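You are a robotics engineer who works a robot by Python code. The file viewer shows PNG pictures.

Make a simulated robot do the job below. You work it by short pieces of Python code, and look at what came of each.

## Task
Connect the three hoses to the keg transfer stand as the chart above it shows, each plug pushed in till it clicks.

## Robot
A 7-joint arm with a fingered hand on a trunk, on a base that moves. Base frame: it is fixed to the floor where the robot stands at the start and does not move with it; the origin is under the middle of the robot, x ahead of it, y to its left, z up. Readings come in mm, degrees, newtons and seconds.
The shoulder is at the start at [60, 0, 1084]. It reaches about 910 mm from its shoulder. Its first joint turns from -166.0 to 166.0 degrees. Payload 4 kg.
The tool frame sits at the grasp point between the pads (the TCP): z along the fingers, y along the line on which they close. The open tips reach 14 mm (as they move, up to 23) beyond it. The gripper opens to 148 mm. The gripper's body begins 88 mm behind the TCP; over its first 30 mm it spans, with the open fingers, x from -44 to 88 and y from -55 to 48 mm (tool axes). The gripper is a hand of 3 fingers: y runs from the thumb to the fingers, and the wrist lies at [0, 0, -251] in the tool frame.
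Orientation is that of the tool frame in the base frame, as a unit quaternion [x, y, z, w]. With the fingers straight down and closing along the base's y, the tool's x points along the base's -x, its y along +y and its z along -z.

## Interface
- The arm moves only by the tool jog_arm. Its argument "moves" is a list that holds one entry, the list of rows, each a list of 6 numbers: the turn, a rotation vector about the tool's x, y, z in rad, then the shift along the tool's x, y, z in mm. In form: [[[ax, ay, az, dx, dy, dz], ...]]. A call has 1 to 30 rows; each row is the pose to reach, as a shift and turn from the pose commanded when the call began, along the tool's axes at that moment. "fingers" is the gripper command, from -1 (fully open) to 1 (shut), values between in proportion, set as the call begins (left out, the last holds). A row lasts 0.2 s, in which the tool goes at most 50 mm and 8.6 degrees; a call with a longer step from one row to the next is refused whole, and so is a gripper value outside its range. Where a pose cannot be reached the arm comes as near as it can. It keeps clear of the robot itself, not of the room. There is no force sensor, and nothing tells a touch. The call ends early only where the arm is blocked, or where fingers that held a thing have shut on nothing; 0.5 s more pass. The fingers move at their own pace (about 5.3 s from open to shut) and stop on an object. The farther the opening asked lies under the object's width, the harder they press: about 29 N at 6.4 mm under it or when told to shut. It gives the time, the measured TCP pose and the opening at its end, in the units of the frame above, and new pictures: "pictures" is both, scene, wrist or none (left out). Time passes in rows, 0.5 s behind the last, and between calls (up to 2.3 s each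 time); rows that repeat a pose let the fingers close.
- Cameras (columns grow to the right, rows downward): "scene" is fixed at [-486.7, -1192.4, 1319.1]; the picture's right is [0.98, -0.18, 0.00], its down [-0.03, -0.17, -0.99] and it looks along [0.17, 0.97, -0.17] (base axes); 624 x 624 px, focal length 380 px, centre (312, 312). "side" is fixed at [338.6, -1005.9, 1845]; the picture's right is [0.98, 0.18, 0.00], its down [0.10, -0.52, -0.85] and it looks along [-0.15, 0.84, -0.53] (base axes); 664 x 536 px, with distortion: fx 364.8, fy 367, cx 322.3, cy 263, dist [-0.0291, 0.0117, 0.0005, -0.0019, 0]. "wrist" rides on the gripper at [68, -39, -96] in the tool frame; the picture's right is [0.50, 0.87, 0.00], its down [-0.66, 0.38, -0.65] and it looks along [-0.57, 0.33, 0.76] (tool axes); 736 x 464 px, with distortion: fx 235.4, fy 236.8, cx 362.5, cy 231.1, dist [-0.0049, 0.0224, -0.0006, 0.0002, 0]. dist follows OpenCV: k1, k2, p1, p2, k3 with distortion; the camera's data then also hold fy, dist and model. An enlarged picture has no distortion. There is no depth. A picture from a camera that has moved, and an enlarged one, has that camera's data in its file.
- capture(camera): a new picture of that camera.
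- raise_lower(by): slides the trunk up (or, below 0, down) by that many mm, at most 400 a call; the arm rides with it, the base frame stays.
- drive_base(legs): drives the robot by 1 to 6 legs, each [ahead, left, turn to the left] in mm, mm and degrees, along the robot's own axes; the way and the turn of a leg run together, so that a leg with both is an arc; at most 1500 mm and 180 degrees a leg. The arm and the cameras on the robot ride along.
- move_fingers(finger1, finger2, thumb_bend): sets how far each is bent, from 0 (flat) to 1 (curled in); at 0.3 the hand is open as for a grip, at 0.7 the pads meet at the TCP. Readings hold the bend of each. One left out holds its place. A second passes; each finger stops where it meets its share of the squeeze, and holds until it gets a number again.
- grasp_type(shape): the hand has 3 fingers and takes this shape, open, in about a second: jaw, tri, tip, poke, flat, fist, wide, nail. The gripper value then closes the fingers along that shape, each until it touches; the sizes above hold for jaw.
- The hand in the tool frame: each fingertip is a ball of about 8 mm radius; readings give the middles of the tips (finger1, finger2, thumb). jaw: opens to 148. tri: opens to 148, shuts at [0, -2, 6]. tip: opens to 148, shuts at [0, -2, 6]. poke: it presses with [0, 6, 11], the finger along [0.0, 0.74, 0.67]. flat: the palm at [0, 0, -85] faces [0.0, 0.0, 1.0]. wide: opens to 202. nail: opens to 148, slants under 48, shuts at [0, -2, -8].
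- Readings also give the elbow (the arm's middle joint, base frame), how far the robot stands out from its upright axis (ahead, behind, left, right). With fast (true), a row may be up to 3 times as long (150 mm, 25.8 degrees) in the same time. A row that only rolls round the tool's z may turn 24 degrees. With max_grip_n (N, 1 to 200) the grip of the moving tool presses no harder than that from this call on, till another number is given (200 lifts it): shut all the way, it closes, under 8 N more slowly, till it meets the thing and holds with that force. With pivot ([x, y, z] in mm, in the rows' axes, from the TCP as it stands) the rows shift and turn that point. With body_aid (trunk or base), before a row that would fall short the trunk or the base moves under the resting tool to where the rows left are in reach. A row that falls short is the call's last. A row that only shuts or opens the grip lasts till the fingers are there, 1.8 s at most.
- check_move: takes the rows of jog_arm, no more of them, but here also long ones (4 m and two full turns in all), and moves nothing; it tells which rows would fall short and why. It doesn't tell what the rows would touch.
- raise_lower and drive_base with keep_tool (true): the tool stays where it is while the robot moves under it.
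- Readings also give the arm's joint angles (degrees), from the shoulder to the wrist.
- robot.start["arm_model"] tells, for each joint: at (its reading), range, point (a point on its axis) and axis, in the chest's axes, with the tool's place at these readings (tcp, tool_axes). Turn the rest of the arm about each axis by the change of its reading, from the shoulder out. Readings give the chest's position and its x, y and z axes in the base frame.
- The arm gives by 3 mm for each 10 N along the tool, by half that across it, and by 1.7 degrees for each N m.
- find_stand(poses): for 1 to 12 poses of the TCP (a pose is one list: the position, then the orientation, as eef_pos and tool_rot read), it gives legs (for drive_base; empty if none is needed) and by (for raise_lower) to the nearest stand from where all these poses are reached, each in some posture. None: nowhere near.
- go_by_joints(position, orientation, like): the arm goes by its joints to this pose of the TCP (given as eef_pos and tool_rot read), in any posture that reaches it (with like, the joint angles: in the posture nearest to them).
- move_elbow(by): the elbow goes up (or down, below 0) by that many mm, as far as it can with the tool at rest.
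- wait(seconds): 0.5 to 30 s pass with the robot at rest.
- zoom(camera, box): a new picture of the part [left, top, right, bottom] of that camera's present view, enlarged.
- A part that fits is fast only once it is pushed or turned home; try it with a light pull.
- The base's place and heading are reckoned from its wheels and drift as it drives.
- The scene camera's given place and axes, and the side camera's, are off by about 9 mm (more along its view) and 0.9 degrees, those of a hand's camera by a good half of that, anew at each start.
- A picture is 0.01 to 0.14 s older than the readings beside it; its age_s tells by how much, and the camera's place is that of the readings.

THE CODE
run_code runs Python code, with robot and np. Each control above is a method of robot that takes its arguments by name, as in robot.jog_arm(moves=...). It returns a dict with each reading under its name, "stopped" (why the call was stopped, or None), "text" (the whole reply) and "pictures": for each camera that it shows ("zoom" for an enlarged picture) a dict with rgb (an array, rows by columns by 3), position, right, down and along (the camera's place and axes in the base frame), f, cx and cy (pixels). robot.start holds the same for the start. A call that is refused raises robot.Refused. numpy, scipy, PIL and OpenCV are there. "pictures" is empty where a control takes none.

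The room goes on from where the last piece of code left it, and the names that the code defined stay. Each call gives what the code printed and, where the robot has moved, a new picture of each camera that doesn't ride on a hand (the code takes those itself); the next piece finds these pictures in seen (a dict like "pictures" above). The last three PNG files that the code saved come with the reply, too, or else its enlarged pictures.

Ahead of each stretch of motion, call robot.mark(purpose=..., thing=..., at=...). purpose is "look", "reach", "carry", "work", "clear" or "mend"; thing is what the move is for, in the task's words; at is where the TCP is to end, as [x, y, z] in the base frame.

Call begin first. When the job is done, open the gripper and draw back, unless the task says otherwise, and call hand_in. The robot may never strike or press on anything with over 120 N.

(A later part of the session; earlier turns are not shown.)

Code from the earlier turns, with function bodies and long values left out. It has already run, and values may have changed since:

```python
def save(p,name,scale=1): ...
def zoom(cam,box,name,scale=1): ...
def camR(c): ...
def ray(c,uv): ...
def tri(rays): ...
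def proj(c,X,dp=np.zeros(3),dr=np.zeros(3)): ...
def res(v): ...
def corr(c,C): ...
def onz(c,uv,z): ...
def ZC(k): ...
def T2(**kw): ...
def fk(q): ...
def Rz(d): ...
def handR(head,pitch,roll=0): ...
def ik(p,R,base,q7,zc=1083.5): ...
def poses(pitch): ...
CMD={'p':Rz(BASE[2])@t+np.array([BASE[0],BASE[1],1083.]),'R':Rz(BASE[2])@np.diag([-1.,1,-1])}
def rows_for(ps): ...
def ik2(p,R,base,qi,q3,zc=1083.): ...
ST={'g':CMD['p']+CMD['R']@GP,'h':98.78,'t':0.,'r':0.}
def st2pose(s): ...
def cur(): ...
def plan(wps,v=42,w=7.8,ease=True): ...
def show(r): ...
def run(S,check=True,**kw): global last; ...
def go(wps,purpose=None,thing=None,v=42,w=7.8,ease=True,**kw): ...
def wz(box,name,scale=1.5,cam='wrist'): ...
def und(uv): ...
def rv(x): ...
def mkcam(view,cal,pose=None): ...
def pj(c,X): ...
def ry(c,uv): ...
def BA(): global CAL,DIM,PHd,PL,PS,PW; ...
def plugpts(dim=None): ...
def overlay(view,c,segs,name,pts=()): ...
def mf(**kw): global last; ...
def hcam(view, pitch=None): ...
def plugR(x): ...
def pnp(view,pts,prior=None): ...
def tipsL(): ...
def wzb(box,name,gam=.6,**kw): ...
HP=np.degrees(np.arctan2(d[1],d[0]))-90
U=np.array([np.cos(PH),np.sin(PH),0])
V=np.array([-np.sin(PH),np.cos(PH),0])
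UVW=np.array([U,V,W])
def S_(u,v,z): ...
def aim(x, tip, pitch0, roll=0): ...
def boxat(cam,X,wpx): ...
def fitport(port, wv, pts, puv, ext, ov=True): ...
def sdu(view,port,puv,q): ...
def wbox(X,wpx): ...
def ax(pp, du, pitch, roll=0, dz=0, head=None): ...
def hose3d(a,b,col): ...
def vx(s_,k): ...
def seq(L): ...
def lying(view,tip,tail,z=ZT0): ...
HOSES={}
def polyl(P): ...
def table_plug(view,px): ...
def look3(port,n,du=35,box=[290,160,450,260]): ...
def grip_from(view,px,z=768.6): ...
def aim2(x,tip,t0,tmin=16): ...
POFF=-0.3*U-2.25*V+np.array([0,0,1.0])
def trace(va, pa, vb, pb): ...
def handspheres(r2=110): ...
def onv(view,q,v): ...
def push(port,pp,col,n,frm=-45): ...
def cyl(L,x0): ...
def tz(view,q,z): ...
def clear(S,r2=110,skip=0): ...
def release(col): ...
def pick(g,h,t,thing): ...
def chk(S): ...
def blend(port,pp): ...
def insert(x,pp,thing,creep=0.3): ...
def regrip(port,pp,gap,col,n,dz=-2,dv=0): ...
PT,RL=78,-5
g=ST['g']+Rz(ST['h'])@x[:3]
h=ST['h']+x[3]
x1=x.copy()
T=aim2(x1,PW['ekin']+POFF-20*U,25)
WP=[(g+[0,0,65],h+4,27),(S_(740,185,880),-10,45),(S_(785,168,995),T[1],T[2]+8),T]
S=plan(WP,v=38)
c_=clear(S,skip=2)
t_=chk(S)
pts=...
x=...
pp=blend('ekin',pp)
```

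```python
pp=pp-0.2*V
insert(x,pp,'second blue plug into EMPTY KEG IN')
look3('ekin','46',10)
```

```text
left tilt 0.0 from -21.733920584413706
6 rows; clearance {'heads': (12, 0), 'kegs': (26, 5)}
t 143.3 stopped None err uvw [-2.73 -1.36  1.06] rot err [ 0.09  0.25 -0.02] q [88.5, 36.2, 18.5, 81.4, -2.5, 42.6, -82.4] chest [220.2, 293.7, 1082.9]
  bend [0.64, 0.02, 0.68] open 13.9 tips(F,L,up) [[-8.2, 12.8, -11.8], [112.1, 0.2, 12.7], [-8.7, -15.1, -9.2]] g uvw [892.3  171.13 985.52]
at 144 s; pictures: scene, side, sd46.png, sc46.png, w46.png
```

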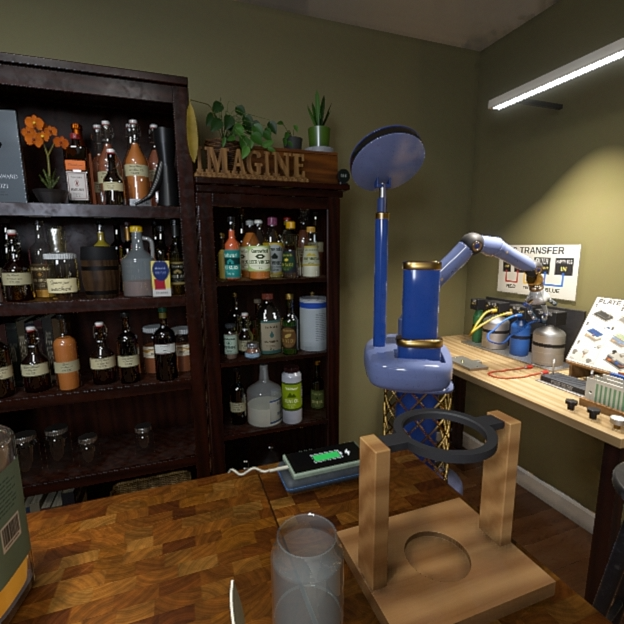

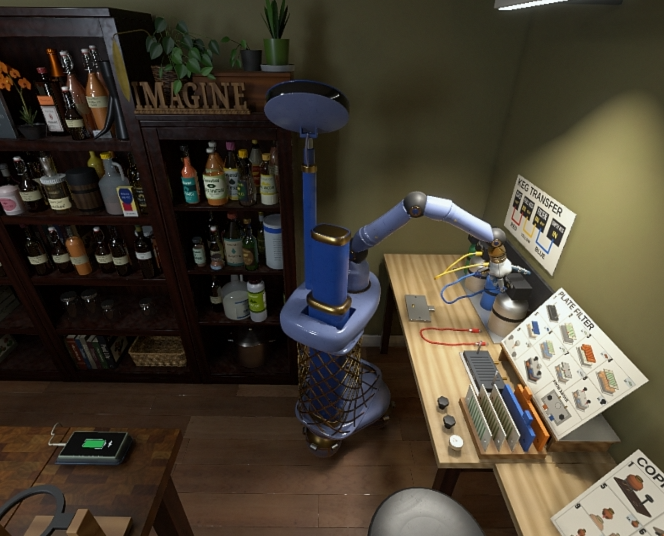

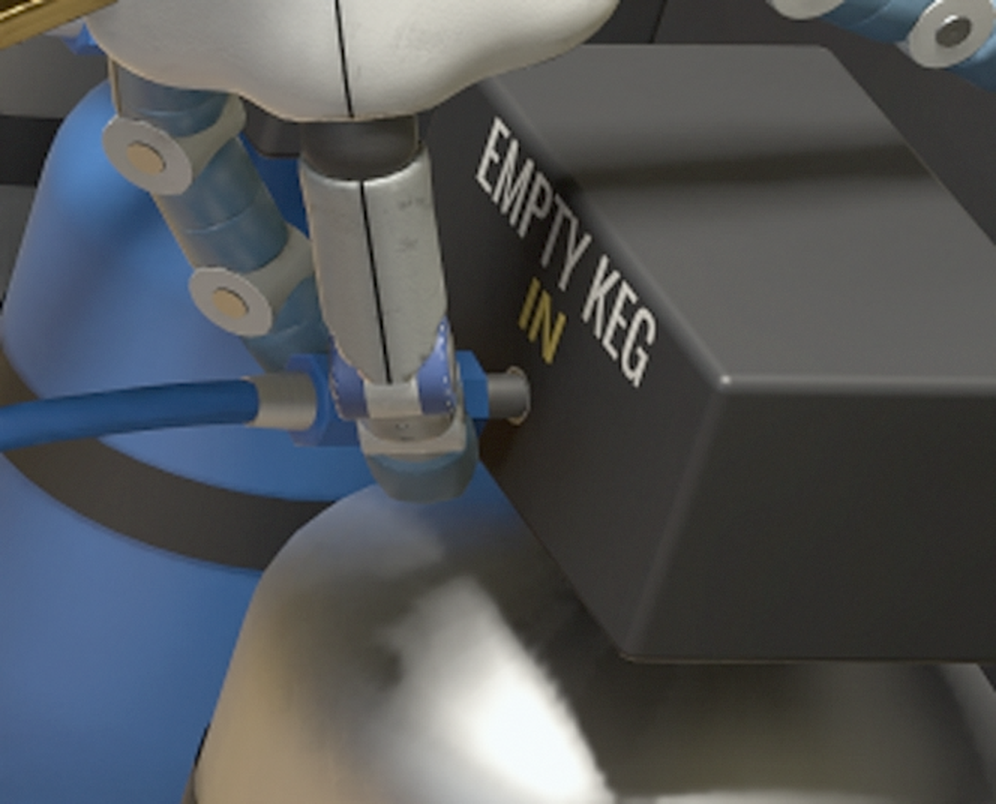

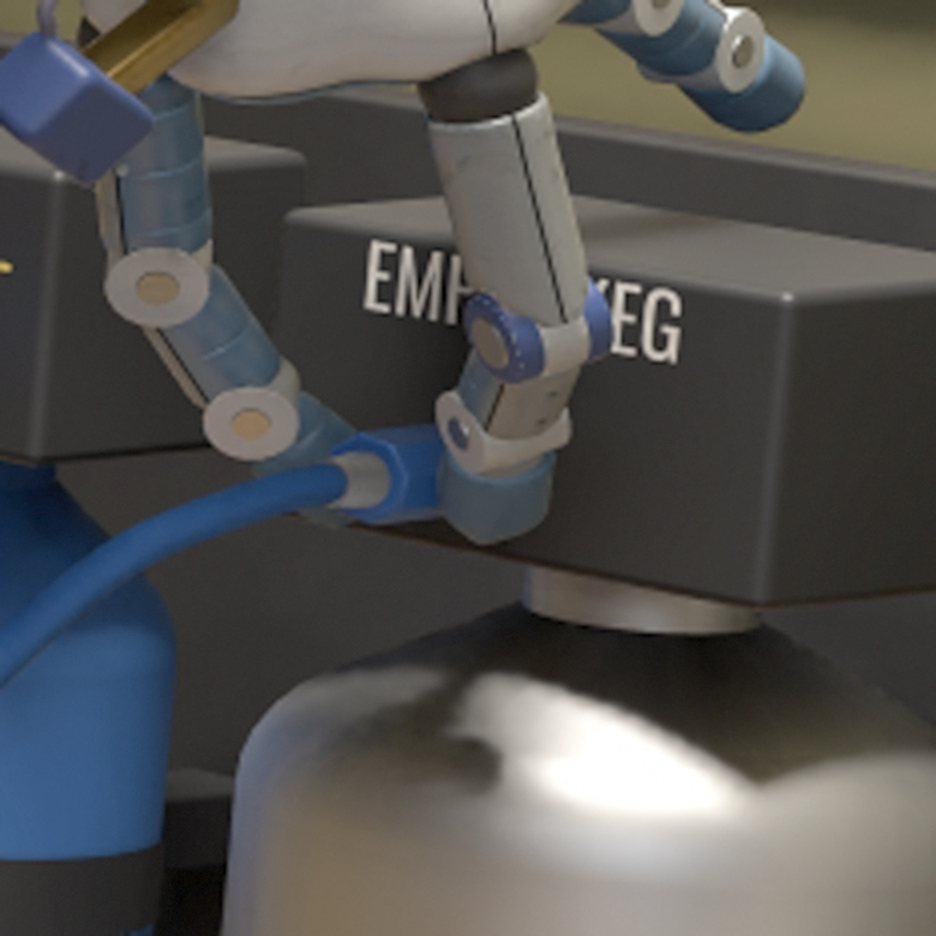

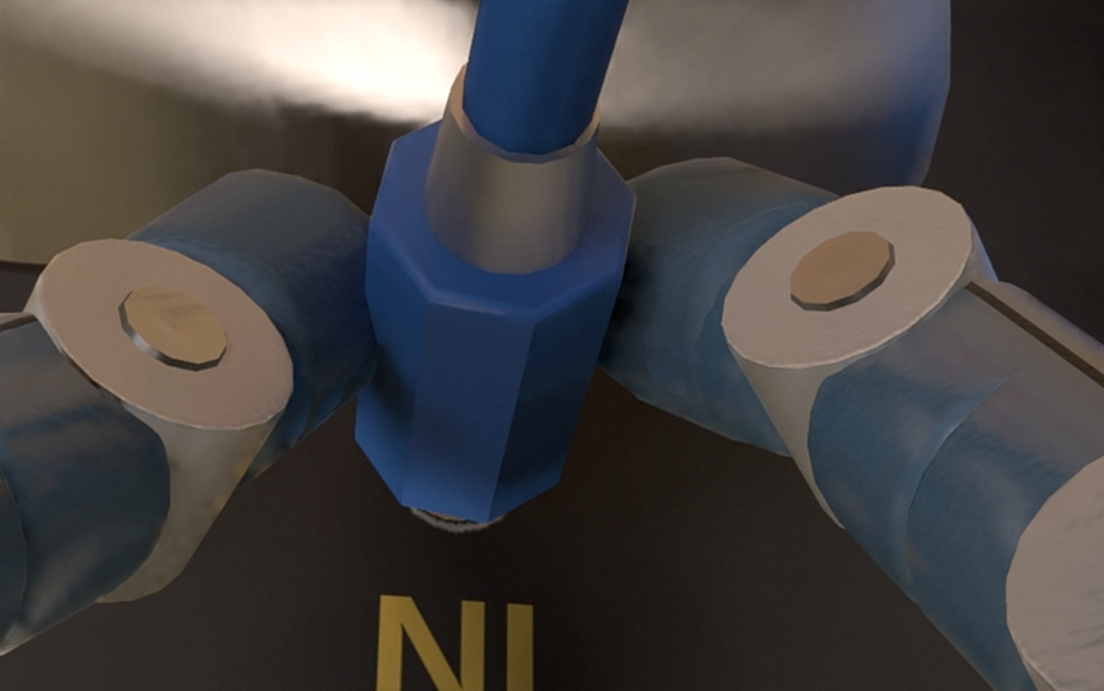

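```python
pts=[(vx(2,4),(490,520)),(vx(2,5),(402,505)),(vx(2,3),(559,480)),(vx(2,6),(356,440)),(vx(1,4),(533,318)),(vx(1,5),(428,300)),(vx(1,3),(620,272)),(vx(1,6),(371,218)),(vx(1,2),(635,194)),(vx(1,7),(393,141))]
x2=pnp('w46',pts);Rh=Rz(ST['h'])
for s_ in(57.5,49,10,0): print(s_,UVW@(ST['g']+Rh@(x2[:3]+plugR(x2)@[s_-21,0,0])-pp))
wzb([0,0,736,464],'wfull',gam=.7)
wzb(boxat('side',S_(780,230,930),130),'sdfull',cam='side',gam=.7)
wzb(boxat('scene',S_(780,230,930),130),'scfull',cam='scene',gam=.7)
```

```text
plug x,y,z,yaw,noseup,roll [  0.68  -0.64  -1.68  -5.58   1.08 -12.43] rms 1.56
57.5 [ 9.99  0.87 -0.59]
49 [ 1.51  0.46 -0.75]
10 [-37.44  -1.42  -1.49]
0 [-47.43  -1.91  -1.68]
at 144 s; pictures: wfull.png, sdfull.png, scfull.png
```

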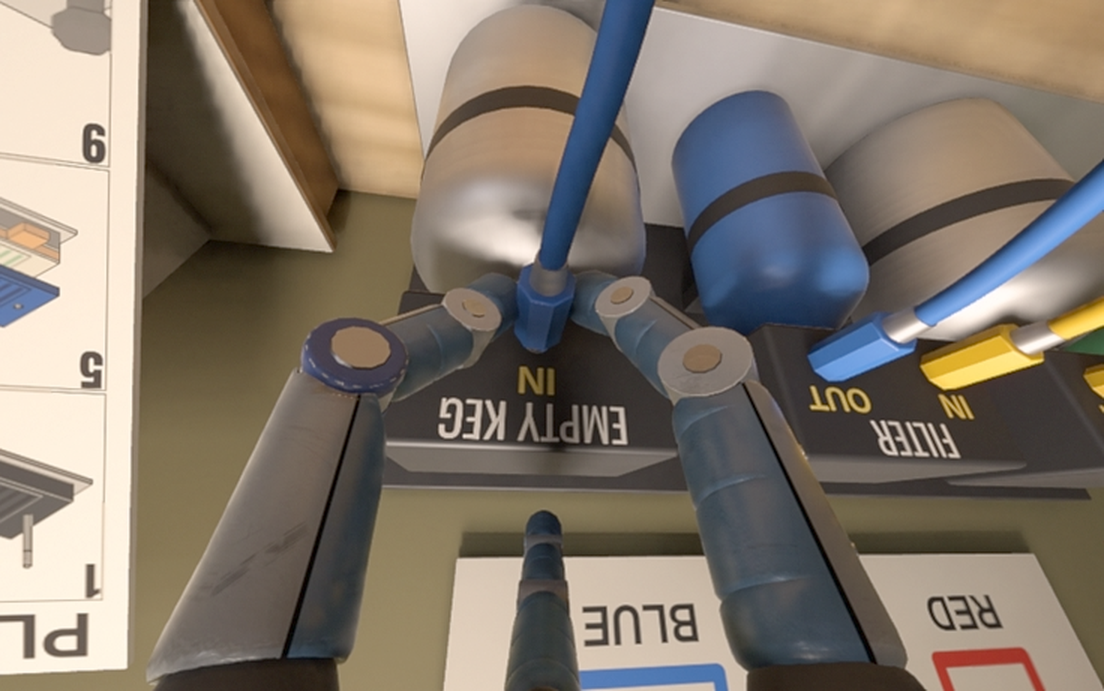

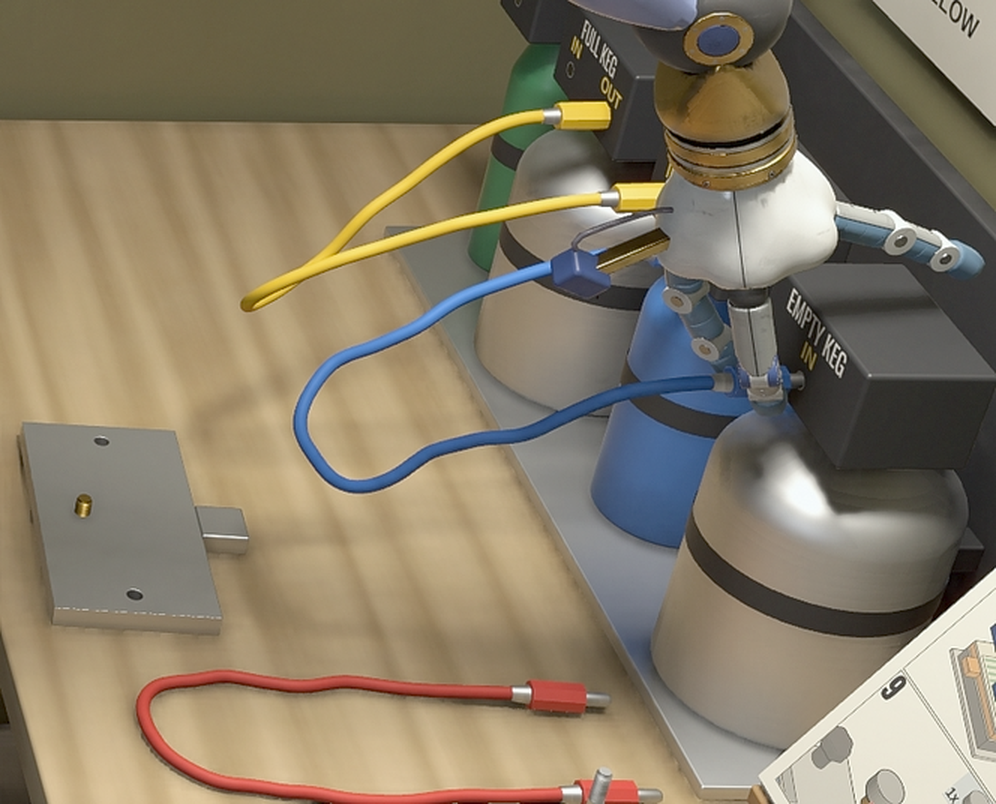

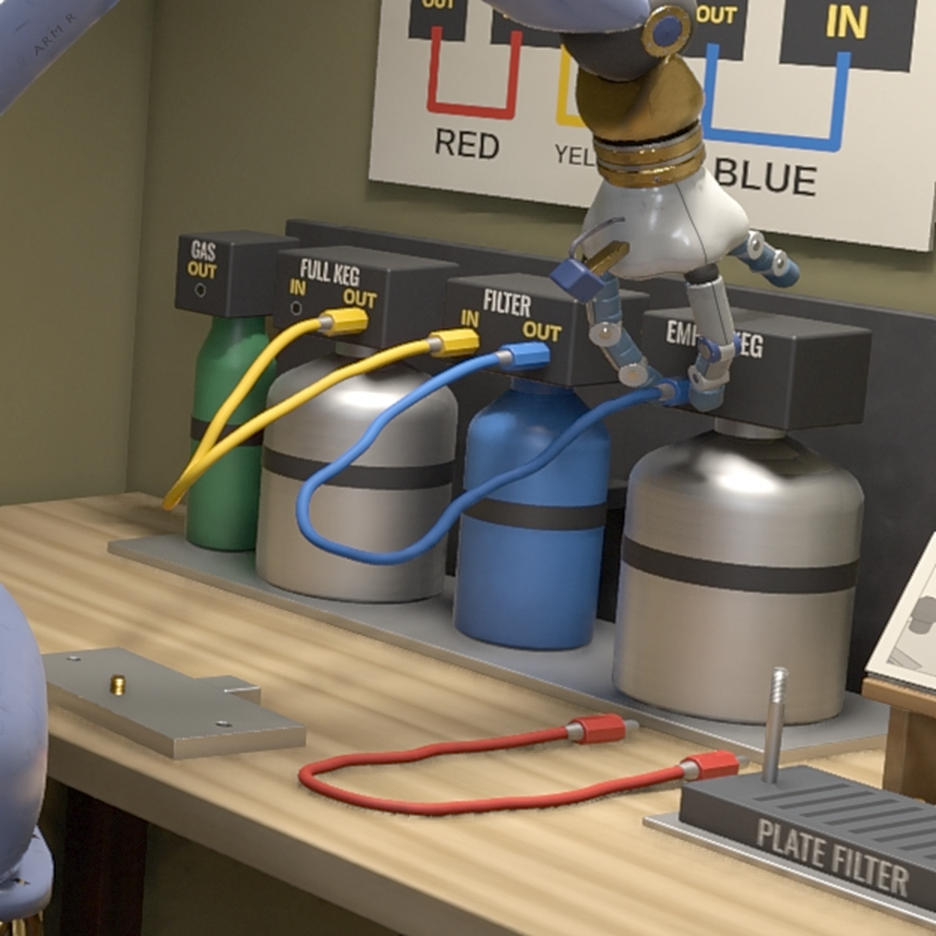

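```python
A=trace('sdfull',[(700,383),(650,388),(600,402),(560,420),(520,435),(470,440),(430,452),(390,478),(355,487)],'scfull',[(660,394),(620,404),(585,420),(545,458),(500,480),(465,500),(435,535),(405,555),(375,558),(340,550),(310,535)])
B=trace('sdfull',[(325,473),(302,430),(310,390),(340,357),(400,337),(450,303),(500,283),(545,268)],'scfull',[(375,558),(340,550),(310,535),(302,510),(315,483),(360,448),(395,408),(440,378),(498,357)])
print(A.round());print(B.round())
```

```text
[[867. 177. 981.   0.]
 [841. 178. 977.   0.]
 [810. 167. 975.   0.]
 [777. 140. 982.   0.]
 [775. 174. 947.   0.]
 [790. 260. 879.   0.]
 [772. 268. 865.   0.]
 [692. 135. 946.   0.]
 [705. 205. 886.   0.]]
[[694. 223. 882.   0.]
 [690. 261. 885.   0.]
 [699. 284. 897.   0.]
 [675. 195. 984.   0.]
 [777. 357. 886.   0.]
 [768. 280. 963.   0.]
 [825. 347. 933.   0.]
 [826. 298. 976.   0.]]
at 144 s; pictures: none, as the robot has not moved
```

```python
print(PT,RL)
gap=9.2;d=-35.5-gap
for PT_,RL_ in((80,-10),(78,-10),(80,-5)):
    S=plan([ax(pp,d+3,48,RL_*.7,3),ax(pp,d-2,PT_,RL_,-3)]);S=np.r_[S,seq([ax(pp,dd,PT_,RL_) for dd in(-40,-25)])]
    clear(S);print(PT_,RL_,chk(S))
```

```text
78 -5
11 rows; clearance {'heads': (16, 10), 'kegs': (12, 10)}
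80 -10 every row is in reach
11 rows; clearance {'heads': (17, 10), 'kegs': (12, 10)}
78 -10 every row is in reach
11 rows; clearance {'heads': (16, 10), 'kegs': (13, 10)}
80 -5 every row is in reach
at 144 s; pictures: scene, side
```

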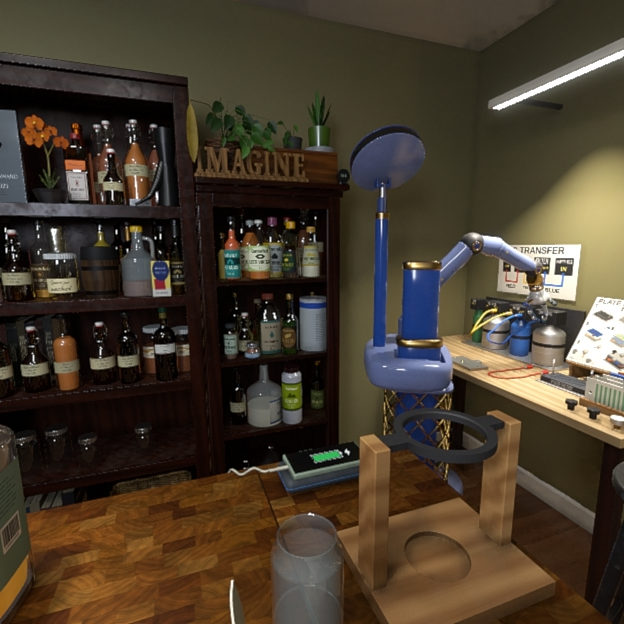

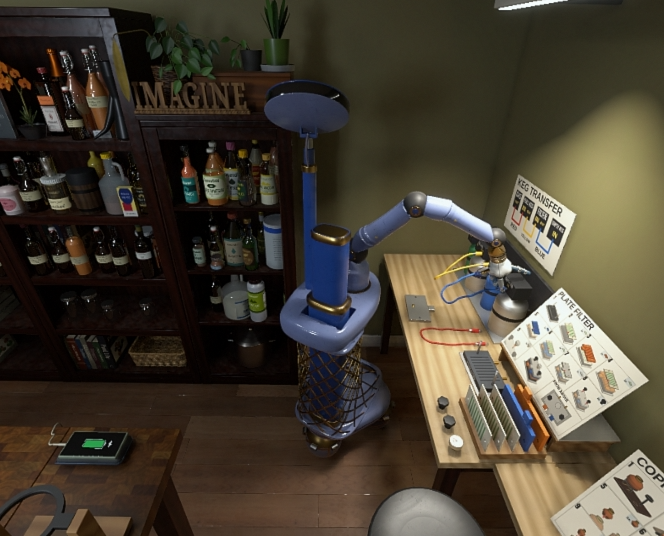

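```python
PT,RL=78,-8
regrip('ekin',pp+0.4*V,gap,'blue','47',dz=-3,dv=0)
```

```text
t 144.6 stopped None err uvw [-0.56 -1.09 -0.24] rot err [-0.05  0.17 -0.06] q [88.4, 36.3, 18.5, 81.4, -2.5, 42.4, -82.5] chest [220.7, 293.8, 1082.9]
  bend [0.6, 0.02, 0.6] open 31.0 tips(F,L,up) [[-13.3, 22.3, -6.7], [112.1, 0.2, 12.7], [-14.4, -23.7, -6.0]] g uvw [892.3  171.13 985.52]
t 146.9 stopped None err uvw [-0.48 -1.67  1.64] rot err [ 0.11  0.15 -0.22] q [118.5, 45.3, 42.9, 128.0, -17.8, -53.3, -91.6] chest [220.5, 293.8, 1082.9]
  bend [0.61, 0.53, 0.62] open 39.0 tips(F,L,up) [[-11.8, 20.6, -6.9], [38.9, -0.8, -5.7], [-12.0, -20.2, -6.3]] g uvw [870.86 170.6  973.02]
t 149.7 stopped None err uvw [-3.24 -1.35  0.94] rot err [ 0.02 -0.2  -0.03] q [118.6, 45.1, 43.0, 127.8, -18.1, -53.1, -91.3] chest [220.0, 293.8, 1082.9]
  bend [0.68, 0.69, 0.69] open 6.3 tips(F,L,up) [[-5.1, 11.0, -5.5], [11.2, 0.2, -4.6], [-4.6, -7.0, -4.9]] g uvw [872.86 170.6  976.02]
at 150 s; pictures: scene, side, sd47a.png, w47.png, sd47.png
```

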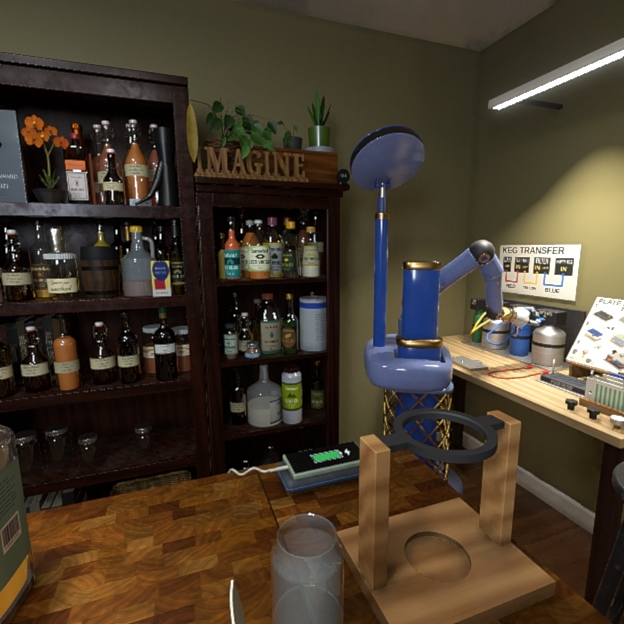

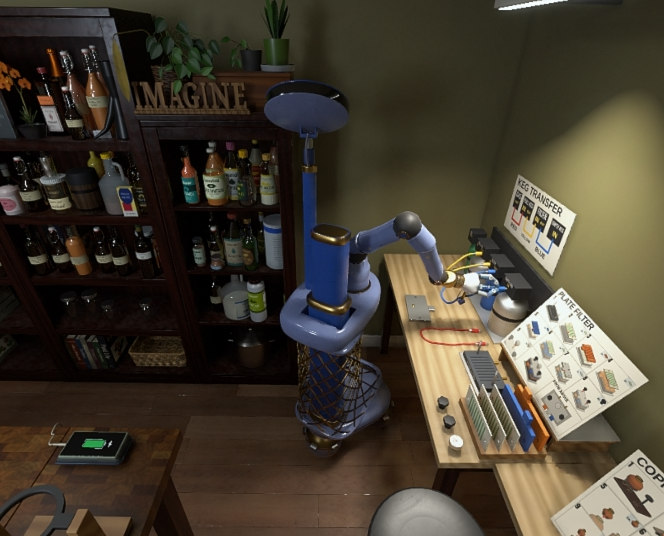

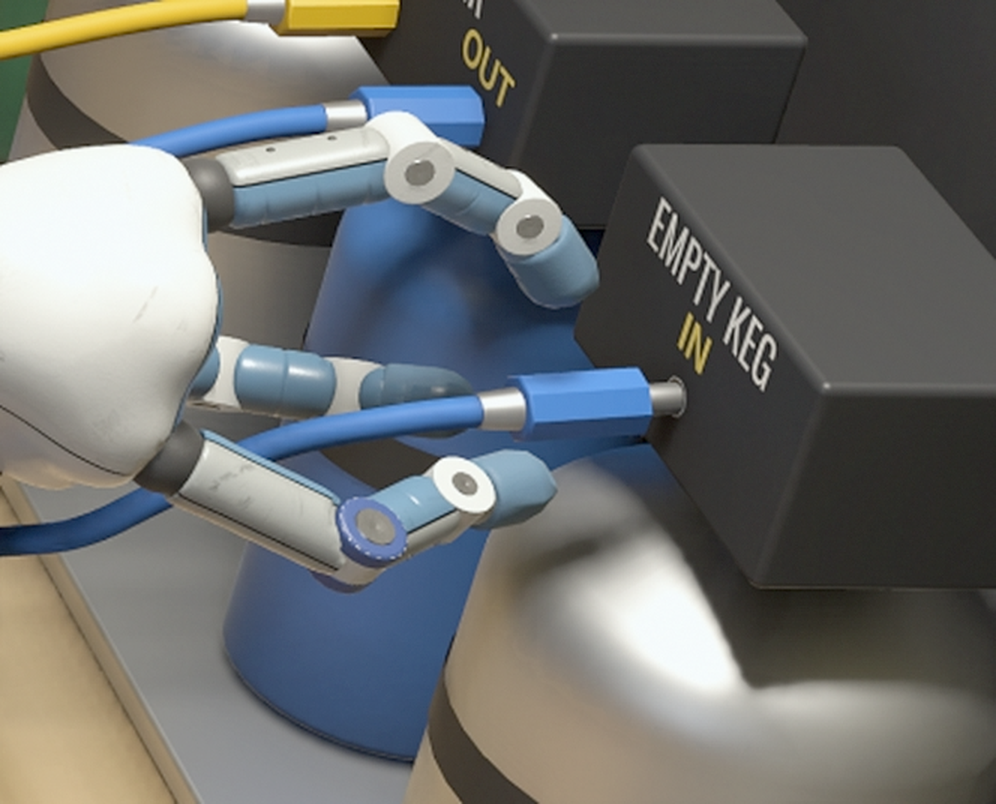

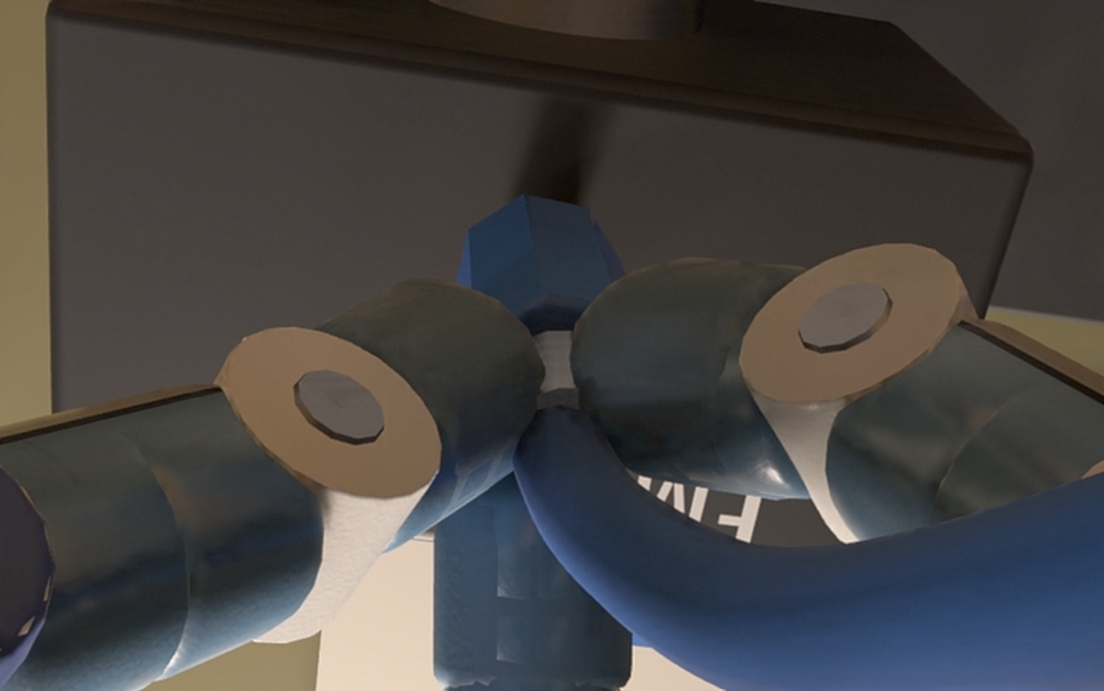

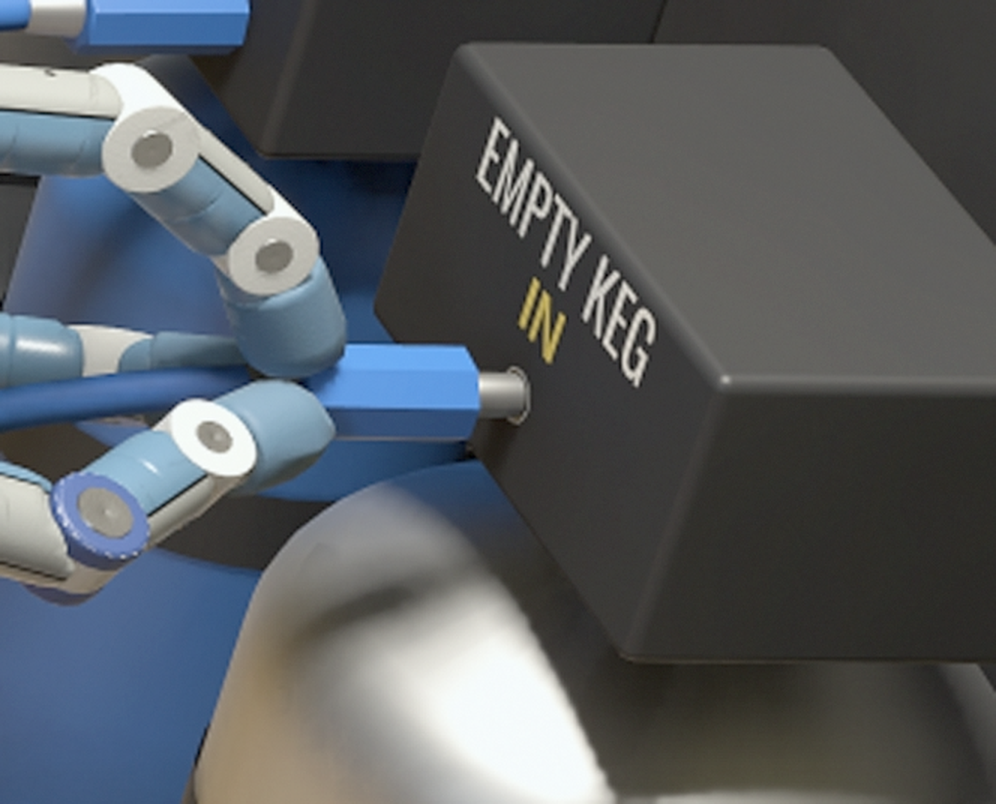

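```python
pq=pp+0.3*V-0.4*U
push('ekin',pq,'blue','48',frm=-44)
```

```text
t 151.0 stopped None err uvw [-11.15  -1.54   2.94] rot err [0.09 0.17 0.2 ] q [117.1, 45.5, 42.6, 125.4, -17.4, -51.2, -91.0] chest [216.8, 293.1, 1082.6]
  bend [0.68, 0.7, 0.69] open 6.6 tips(F,L,up) [[-5.3, 10.3, -6.0], [10.8, 0.2, -4.2], [-4.6, -7.0, -4.9]] g uvw [892.16 170.5  976.02]
t 151.7 stopped None err uvw [ 3.35 -3.41  2.14] rot err [-0.01 -0.29 -0.05] q [118.1, 45.9, 43.4, 126.4, -17.3, -52.4, -92.0] chest [221.1, 292.5, 1083.7]
  bend [0.68, 0.69, 0.69] open 6.5 tips(F,L,up) [[-6.1, 11.3, -5.8], [10.8, 0.2, -4.2], [-4.6, -7.0, -4.9]] g uvw [876.66 170.5  976.02]
at 152 s; pictures: scene, side, sd48a.png, sd48.png
```

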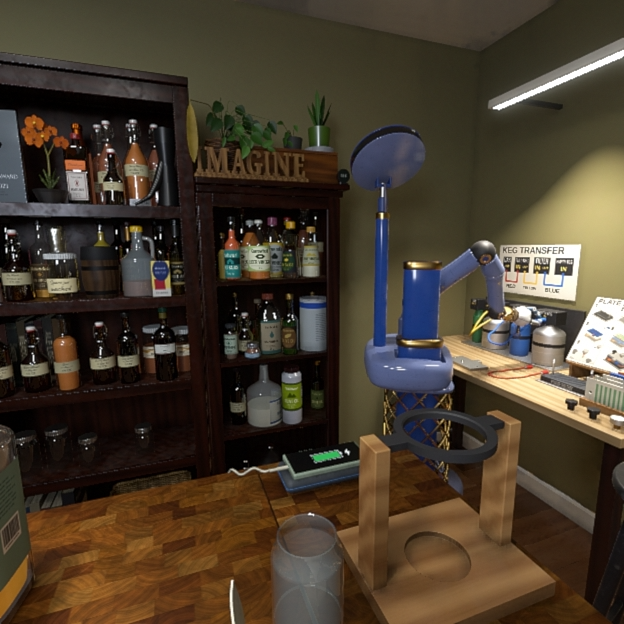

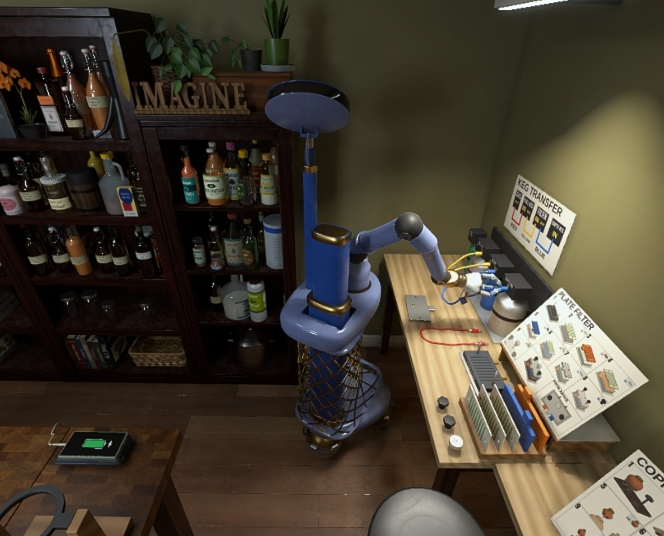

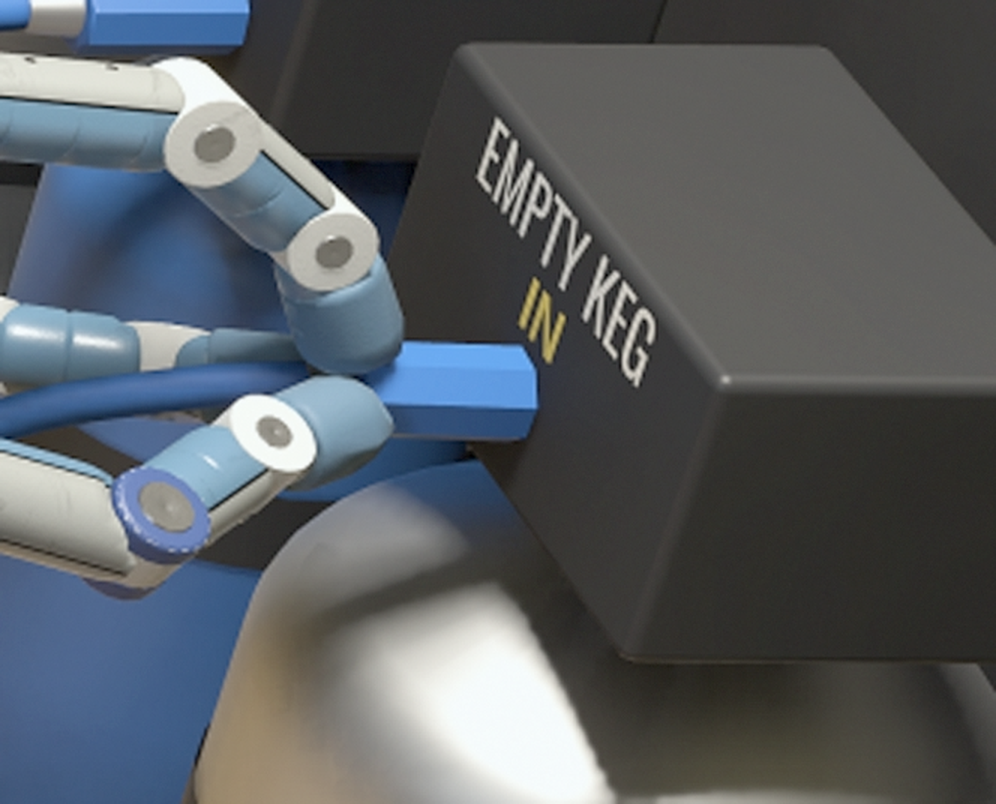

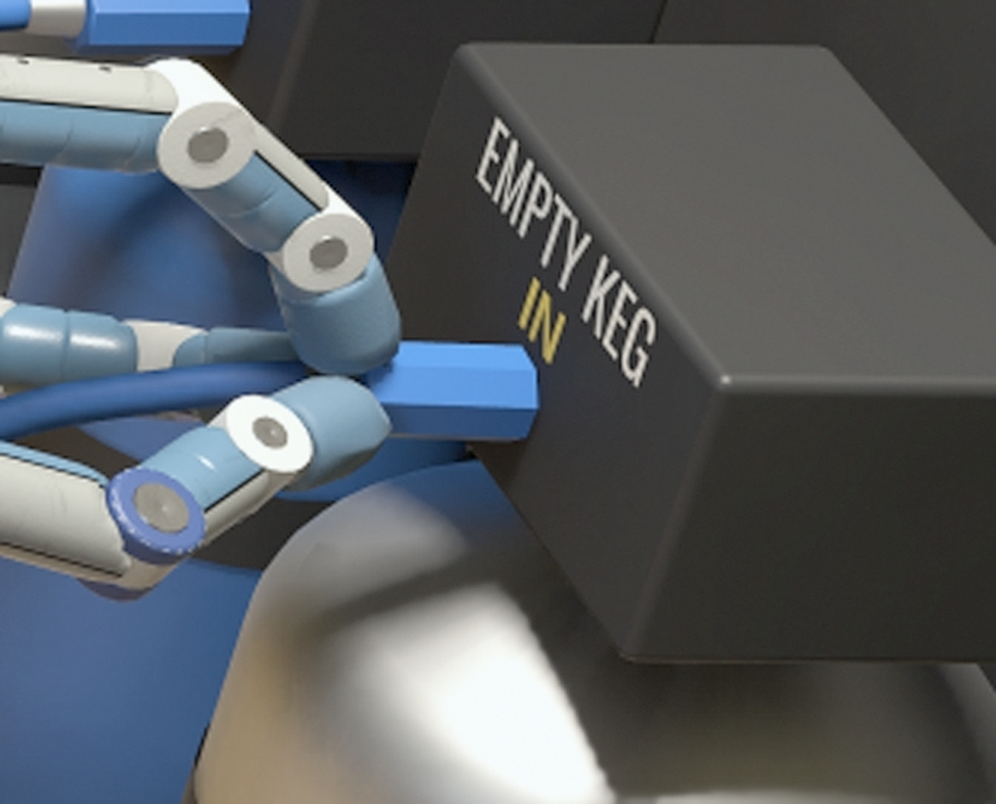

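```python
wzb(boxat('side',S_(810,110,770),70),'sd49',cam='side',gam=.7)
wzb(boxat('scene',S_(810,110,770),70),'sc49',cam='scene',gam=.7)
wzb(boxat('side',S_(720,450,850),230),'sdfull',cam='side',gam=.7)
```

```text
at 152 s; pictures: sd49.png, sc49.png, sdfull.png
```

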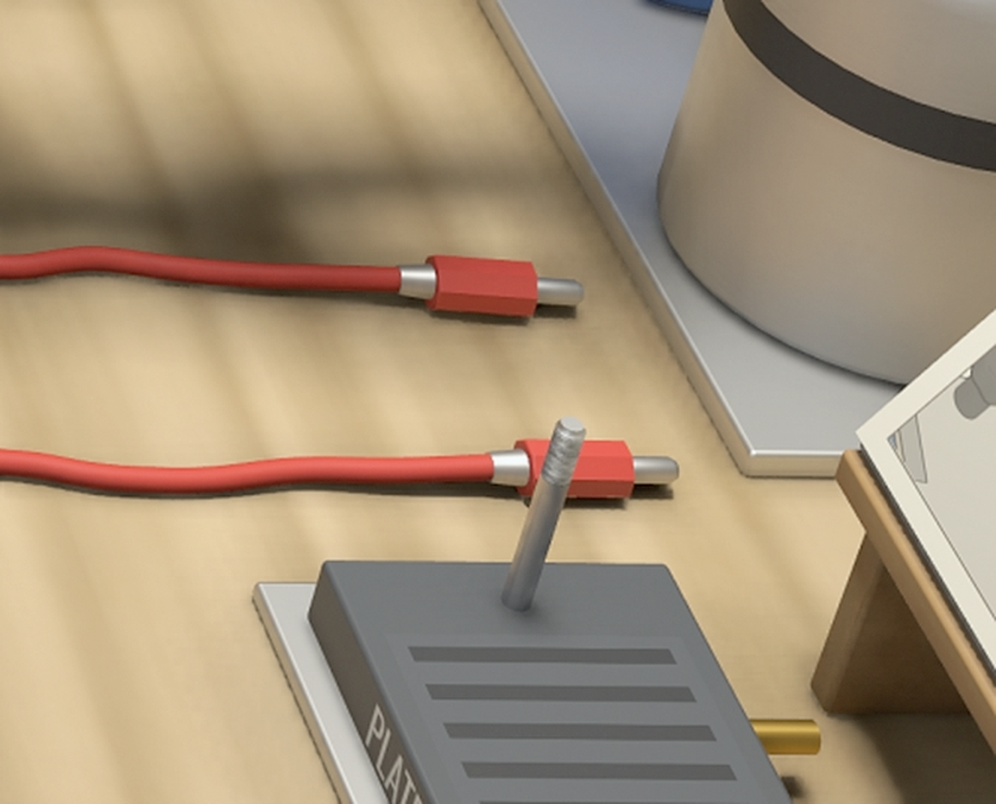

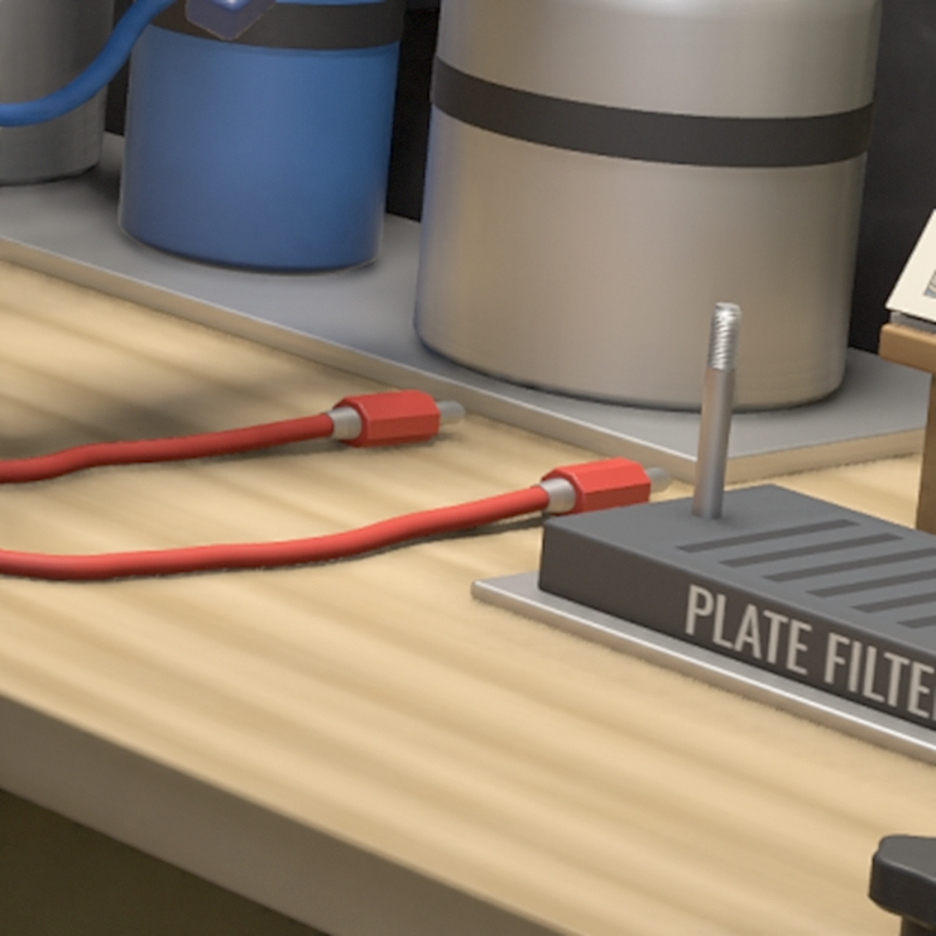

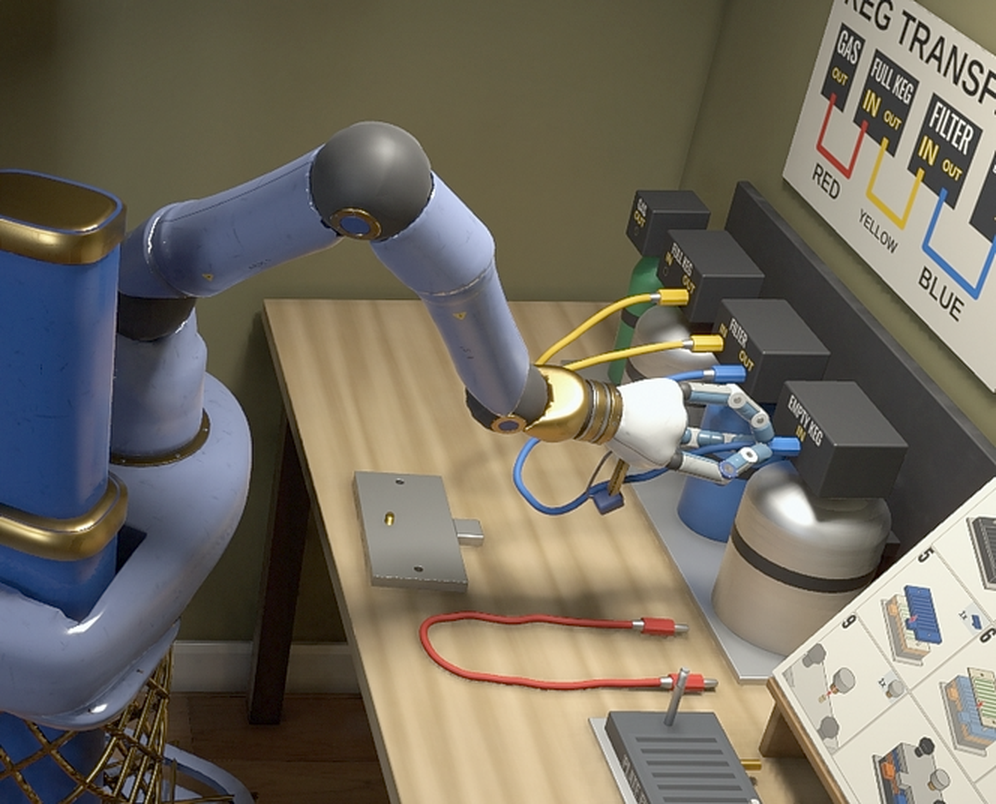

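```python
g1,h1=lying('sd49',(584,292),(398,279));g2,h2=lying('sd49',(679,469),(491,468))
HOSES['bl']=polyl([(919,175,984),(870,175,984),(841,176,975),(810,172,960),(775,174,940),(745,172,915),(712,200,886),(700,240,880),(703,284,897),(740,300,930),(790,302,962),(826,302,976),(870,304,984),(919,304,984)])
print('rod',onv('sd49',(570,425),5),tz('sd49',(517,603),790),'easel corner',tz('sd49',(825,710),761))
WP=[(S_(862,165,1072),HP,50,RL/2),(S_(835,78,1040),HP,25),(S_(826,78,920),h2,25),(g2+[0,0,40],h2,25)]
S=plan(WP,v=38);clear(S,skip=2);print(chk(S))
Sx=np.r_[S,[np.r_[g2,h2,25,0]]];clear(Sx,skip=len(S)-4)
Sx=np.r_[Sx,[np.r_[S_(800,80,950),h2,45,0],np.r_[S_(712,90,1355),HP,64,0],np.r_[S_(712,400,1355),HP,64,0],np.r_[S_(712,770,1355),HP,64,0]]];print(chk(Sx))
```

```text
len 56.7 head 3.7 g uvw [826.44 160.85 769.2 ]
len 56.5 head 9.3 g uvw [825.9  79.4 769.2]
rod [780.27   5.   856.77] [780.26   3.26 790.  ] easel corner [870.67  -8.79 761.  ]
14 rows; clearance {'heads': (26, 9), 'table': (38, 13), 'rod': (9, 12), 'pf': (24, 13), 'easel': (39, 7), 'kegs': (26, 13), 'bl': (28, 2)}
every row is in reach
15 rows; clearance {'heads': (26, 10), 'table': (-2, 14), 'rod': (9, 12), 'pf': (-1, 14), 'easel': (42, 10), 'kegs': (26, 14), 'bl': (37, 10)}
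every row is in reach
at 152 s; pictures: scene, side
```

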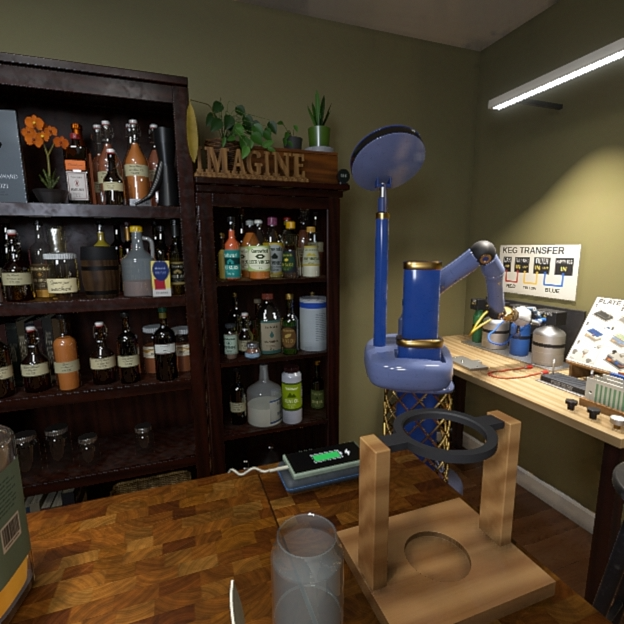

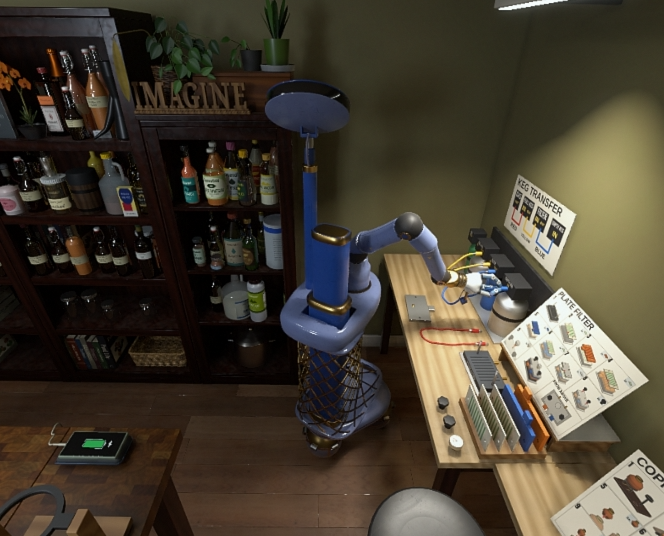

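```python
def T3(va,pa,vb,pb):
    r=tri([ry(mkcam(va,CAL,(CMD['p'],CMD['R'])),pa),ry(mkcam(vb,CAL,(CMD['p'],CMD['R'])),pb)]);return UVW@r[0],r[1]
print(T3('sd49',(325,562),'sc49',(544,520)),T3('sd49',(667,566),'sc49',(773,485)),T3('sd49',(255,584),'sc49',(472,583)),T3('sd49',(571,425),'sc49',(728,305)))
p,R=st2pose(np.r_[g2,h2,25,0]);hs=handspheres();X=(hs[:,:3]@R.T+p)@UVW.T
print(np.c_[X,hs[:,3]][X[:,1]<62].round())
print('knuckle',T3('sd45',(365,368),'sc45',(523,350)),'grip then',[859.9,170.5,985.9])
```

```text
(array([730.81,  19.68, 789.57]), [np.float64(0.3818956054915491), np.float64(0.38189560549155704)]) (array([829.38,  19.4 , 789.12]), [np.float64(0.12414118940300005), np.float64(0.1241411894027952)]) (array([720.3 ,  34.28, 765.63]), [np.float64(0.08577085195805052), np.float64(0.0857708519580534)]) (array([779.19,   2.91, 858.93]), [np.float64(0.14839140108657795), np.float64(0.1483914010863772)])
[[781.  43. 839.  10.]
 [784.  38. 827.  10.]
 [786.  34. 815.  10.]
 [789.  29. 804.  10.]
 [794.  34. 798.  10.]
 [800.  39. 792.  10.]
 [806.  43. 786.  10.]
 [811.  48. 780.  10.]
 [815.  51. 777.  10.]
 [818.  54. 774.  10.]
 [821.  57. 771.  10.]
 [825.  60. 769.  10.]
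 [774.  52. 866.  18.]]
knuckle (array([ 837.56,  133.29, 1018.81]), [np.float64(0.20852156332843755), np.float64(0.20852156332807106)]) grip then [859.9, 170.5, 985.9]
at 152 s; pictures: none, as the robot has not moved
```

```python
release('blue')
WP=[(S_(862,165,1072),HP,50,RL/2),(S_(835,82,1040),HP,25),(S_(826,84,920),h2,25),(g2+[0,0,40]+2*V,h2,25)]
S=plan(WP,v=38);clear(S,skip=2)
go(WP,'reach','first plug of the red hose',v=38)
wzb(wbox(g2,200)+np.array([0,25,0,25]),'w50',gam=.7)
wzb(boxat('side',S_(800,160,880),150),'sdfull',cam='side',gam=.7)
```

```text
t 152.9 stopped None err uvw [-0.88 -0.71  0.94] rot err [ 0.11  0.15 -0.22] q [118.1, 45.7, 43.4, 126.8, -17.1, -52.3, -92.0] chest [219.2, 293.1, 1083.8]
  bend [0.61, 0.39, 0.61] open 28.1 tips(F,L,up) [[-13.1, 21.5, -5.7], [64.2, -0.6, -9.9], [-12.4, -21.8, -5.6]] g uvw [876.66 170.5  976.02]
14 rows; clearance {'heads': (21, 9), 'table': (38, 13), 'rod': (11, 13), 'pf': (26, 13), 'easel': (43, 7), 'kegs': (23, 11), 'bl': (28, 2)}
t 156.2 stopped None err uvw [-0.39 -2.89  2.19] rot err [ 0.03 -0.03 -0.09] q [104.6, 49.2, 23.3, 97.7, -16.5, 14.4, -77.4] chest [219.2, 293.1, 1083.8]
  bend [0.61, 0.03, 0.6] open 27.8 tips(F,L,up) [[-13.1, 21.5, -5.7], [111.6, -0.1, 13.1], [-12.4, -21.8, -5.6]] g uvw [825.9  81.4 809.2]
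at 156 s; pictures: scene, side, w50.png, sdfull.png
```

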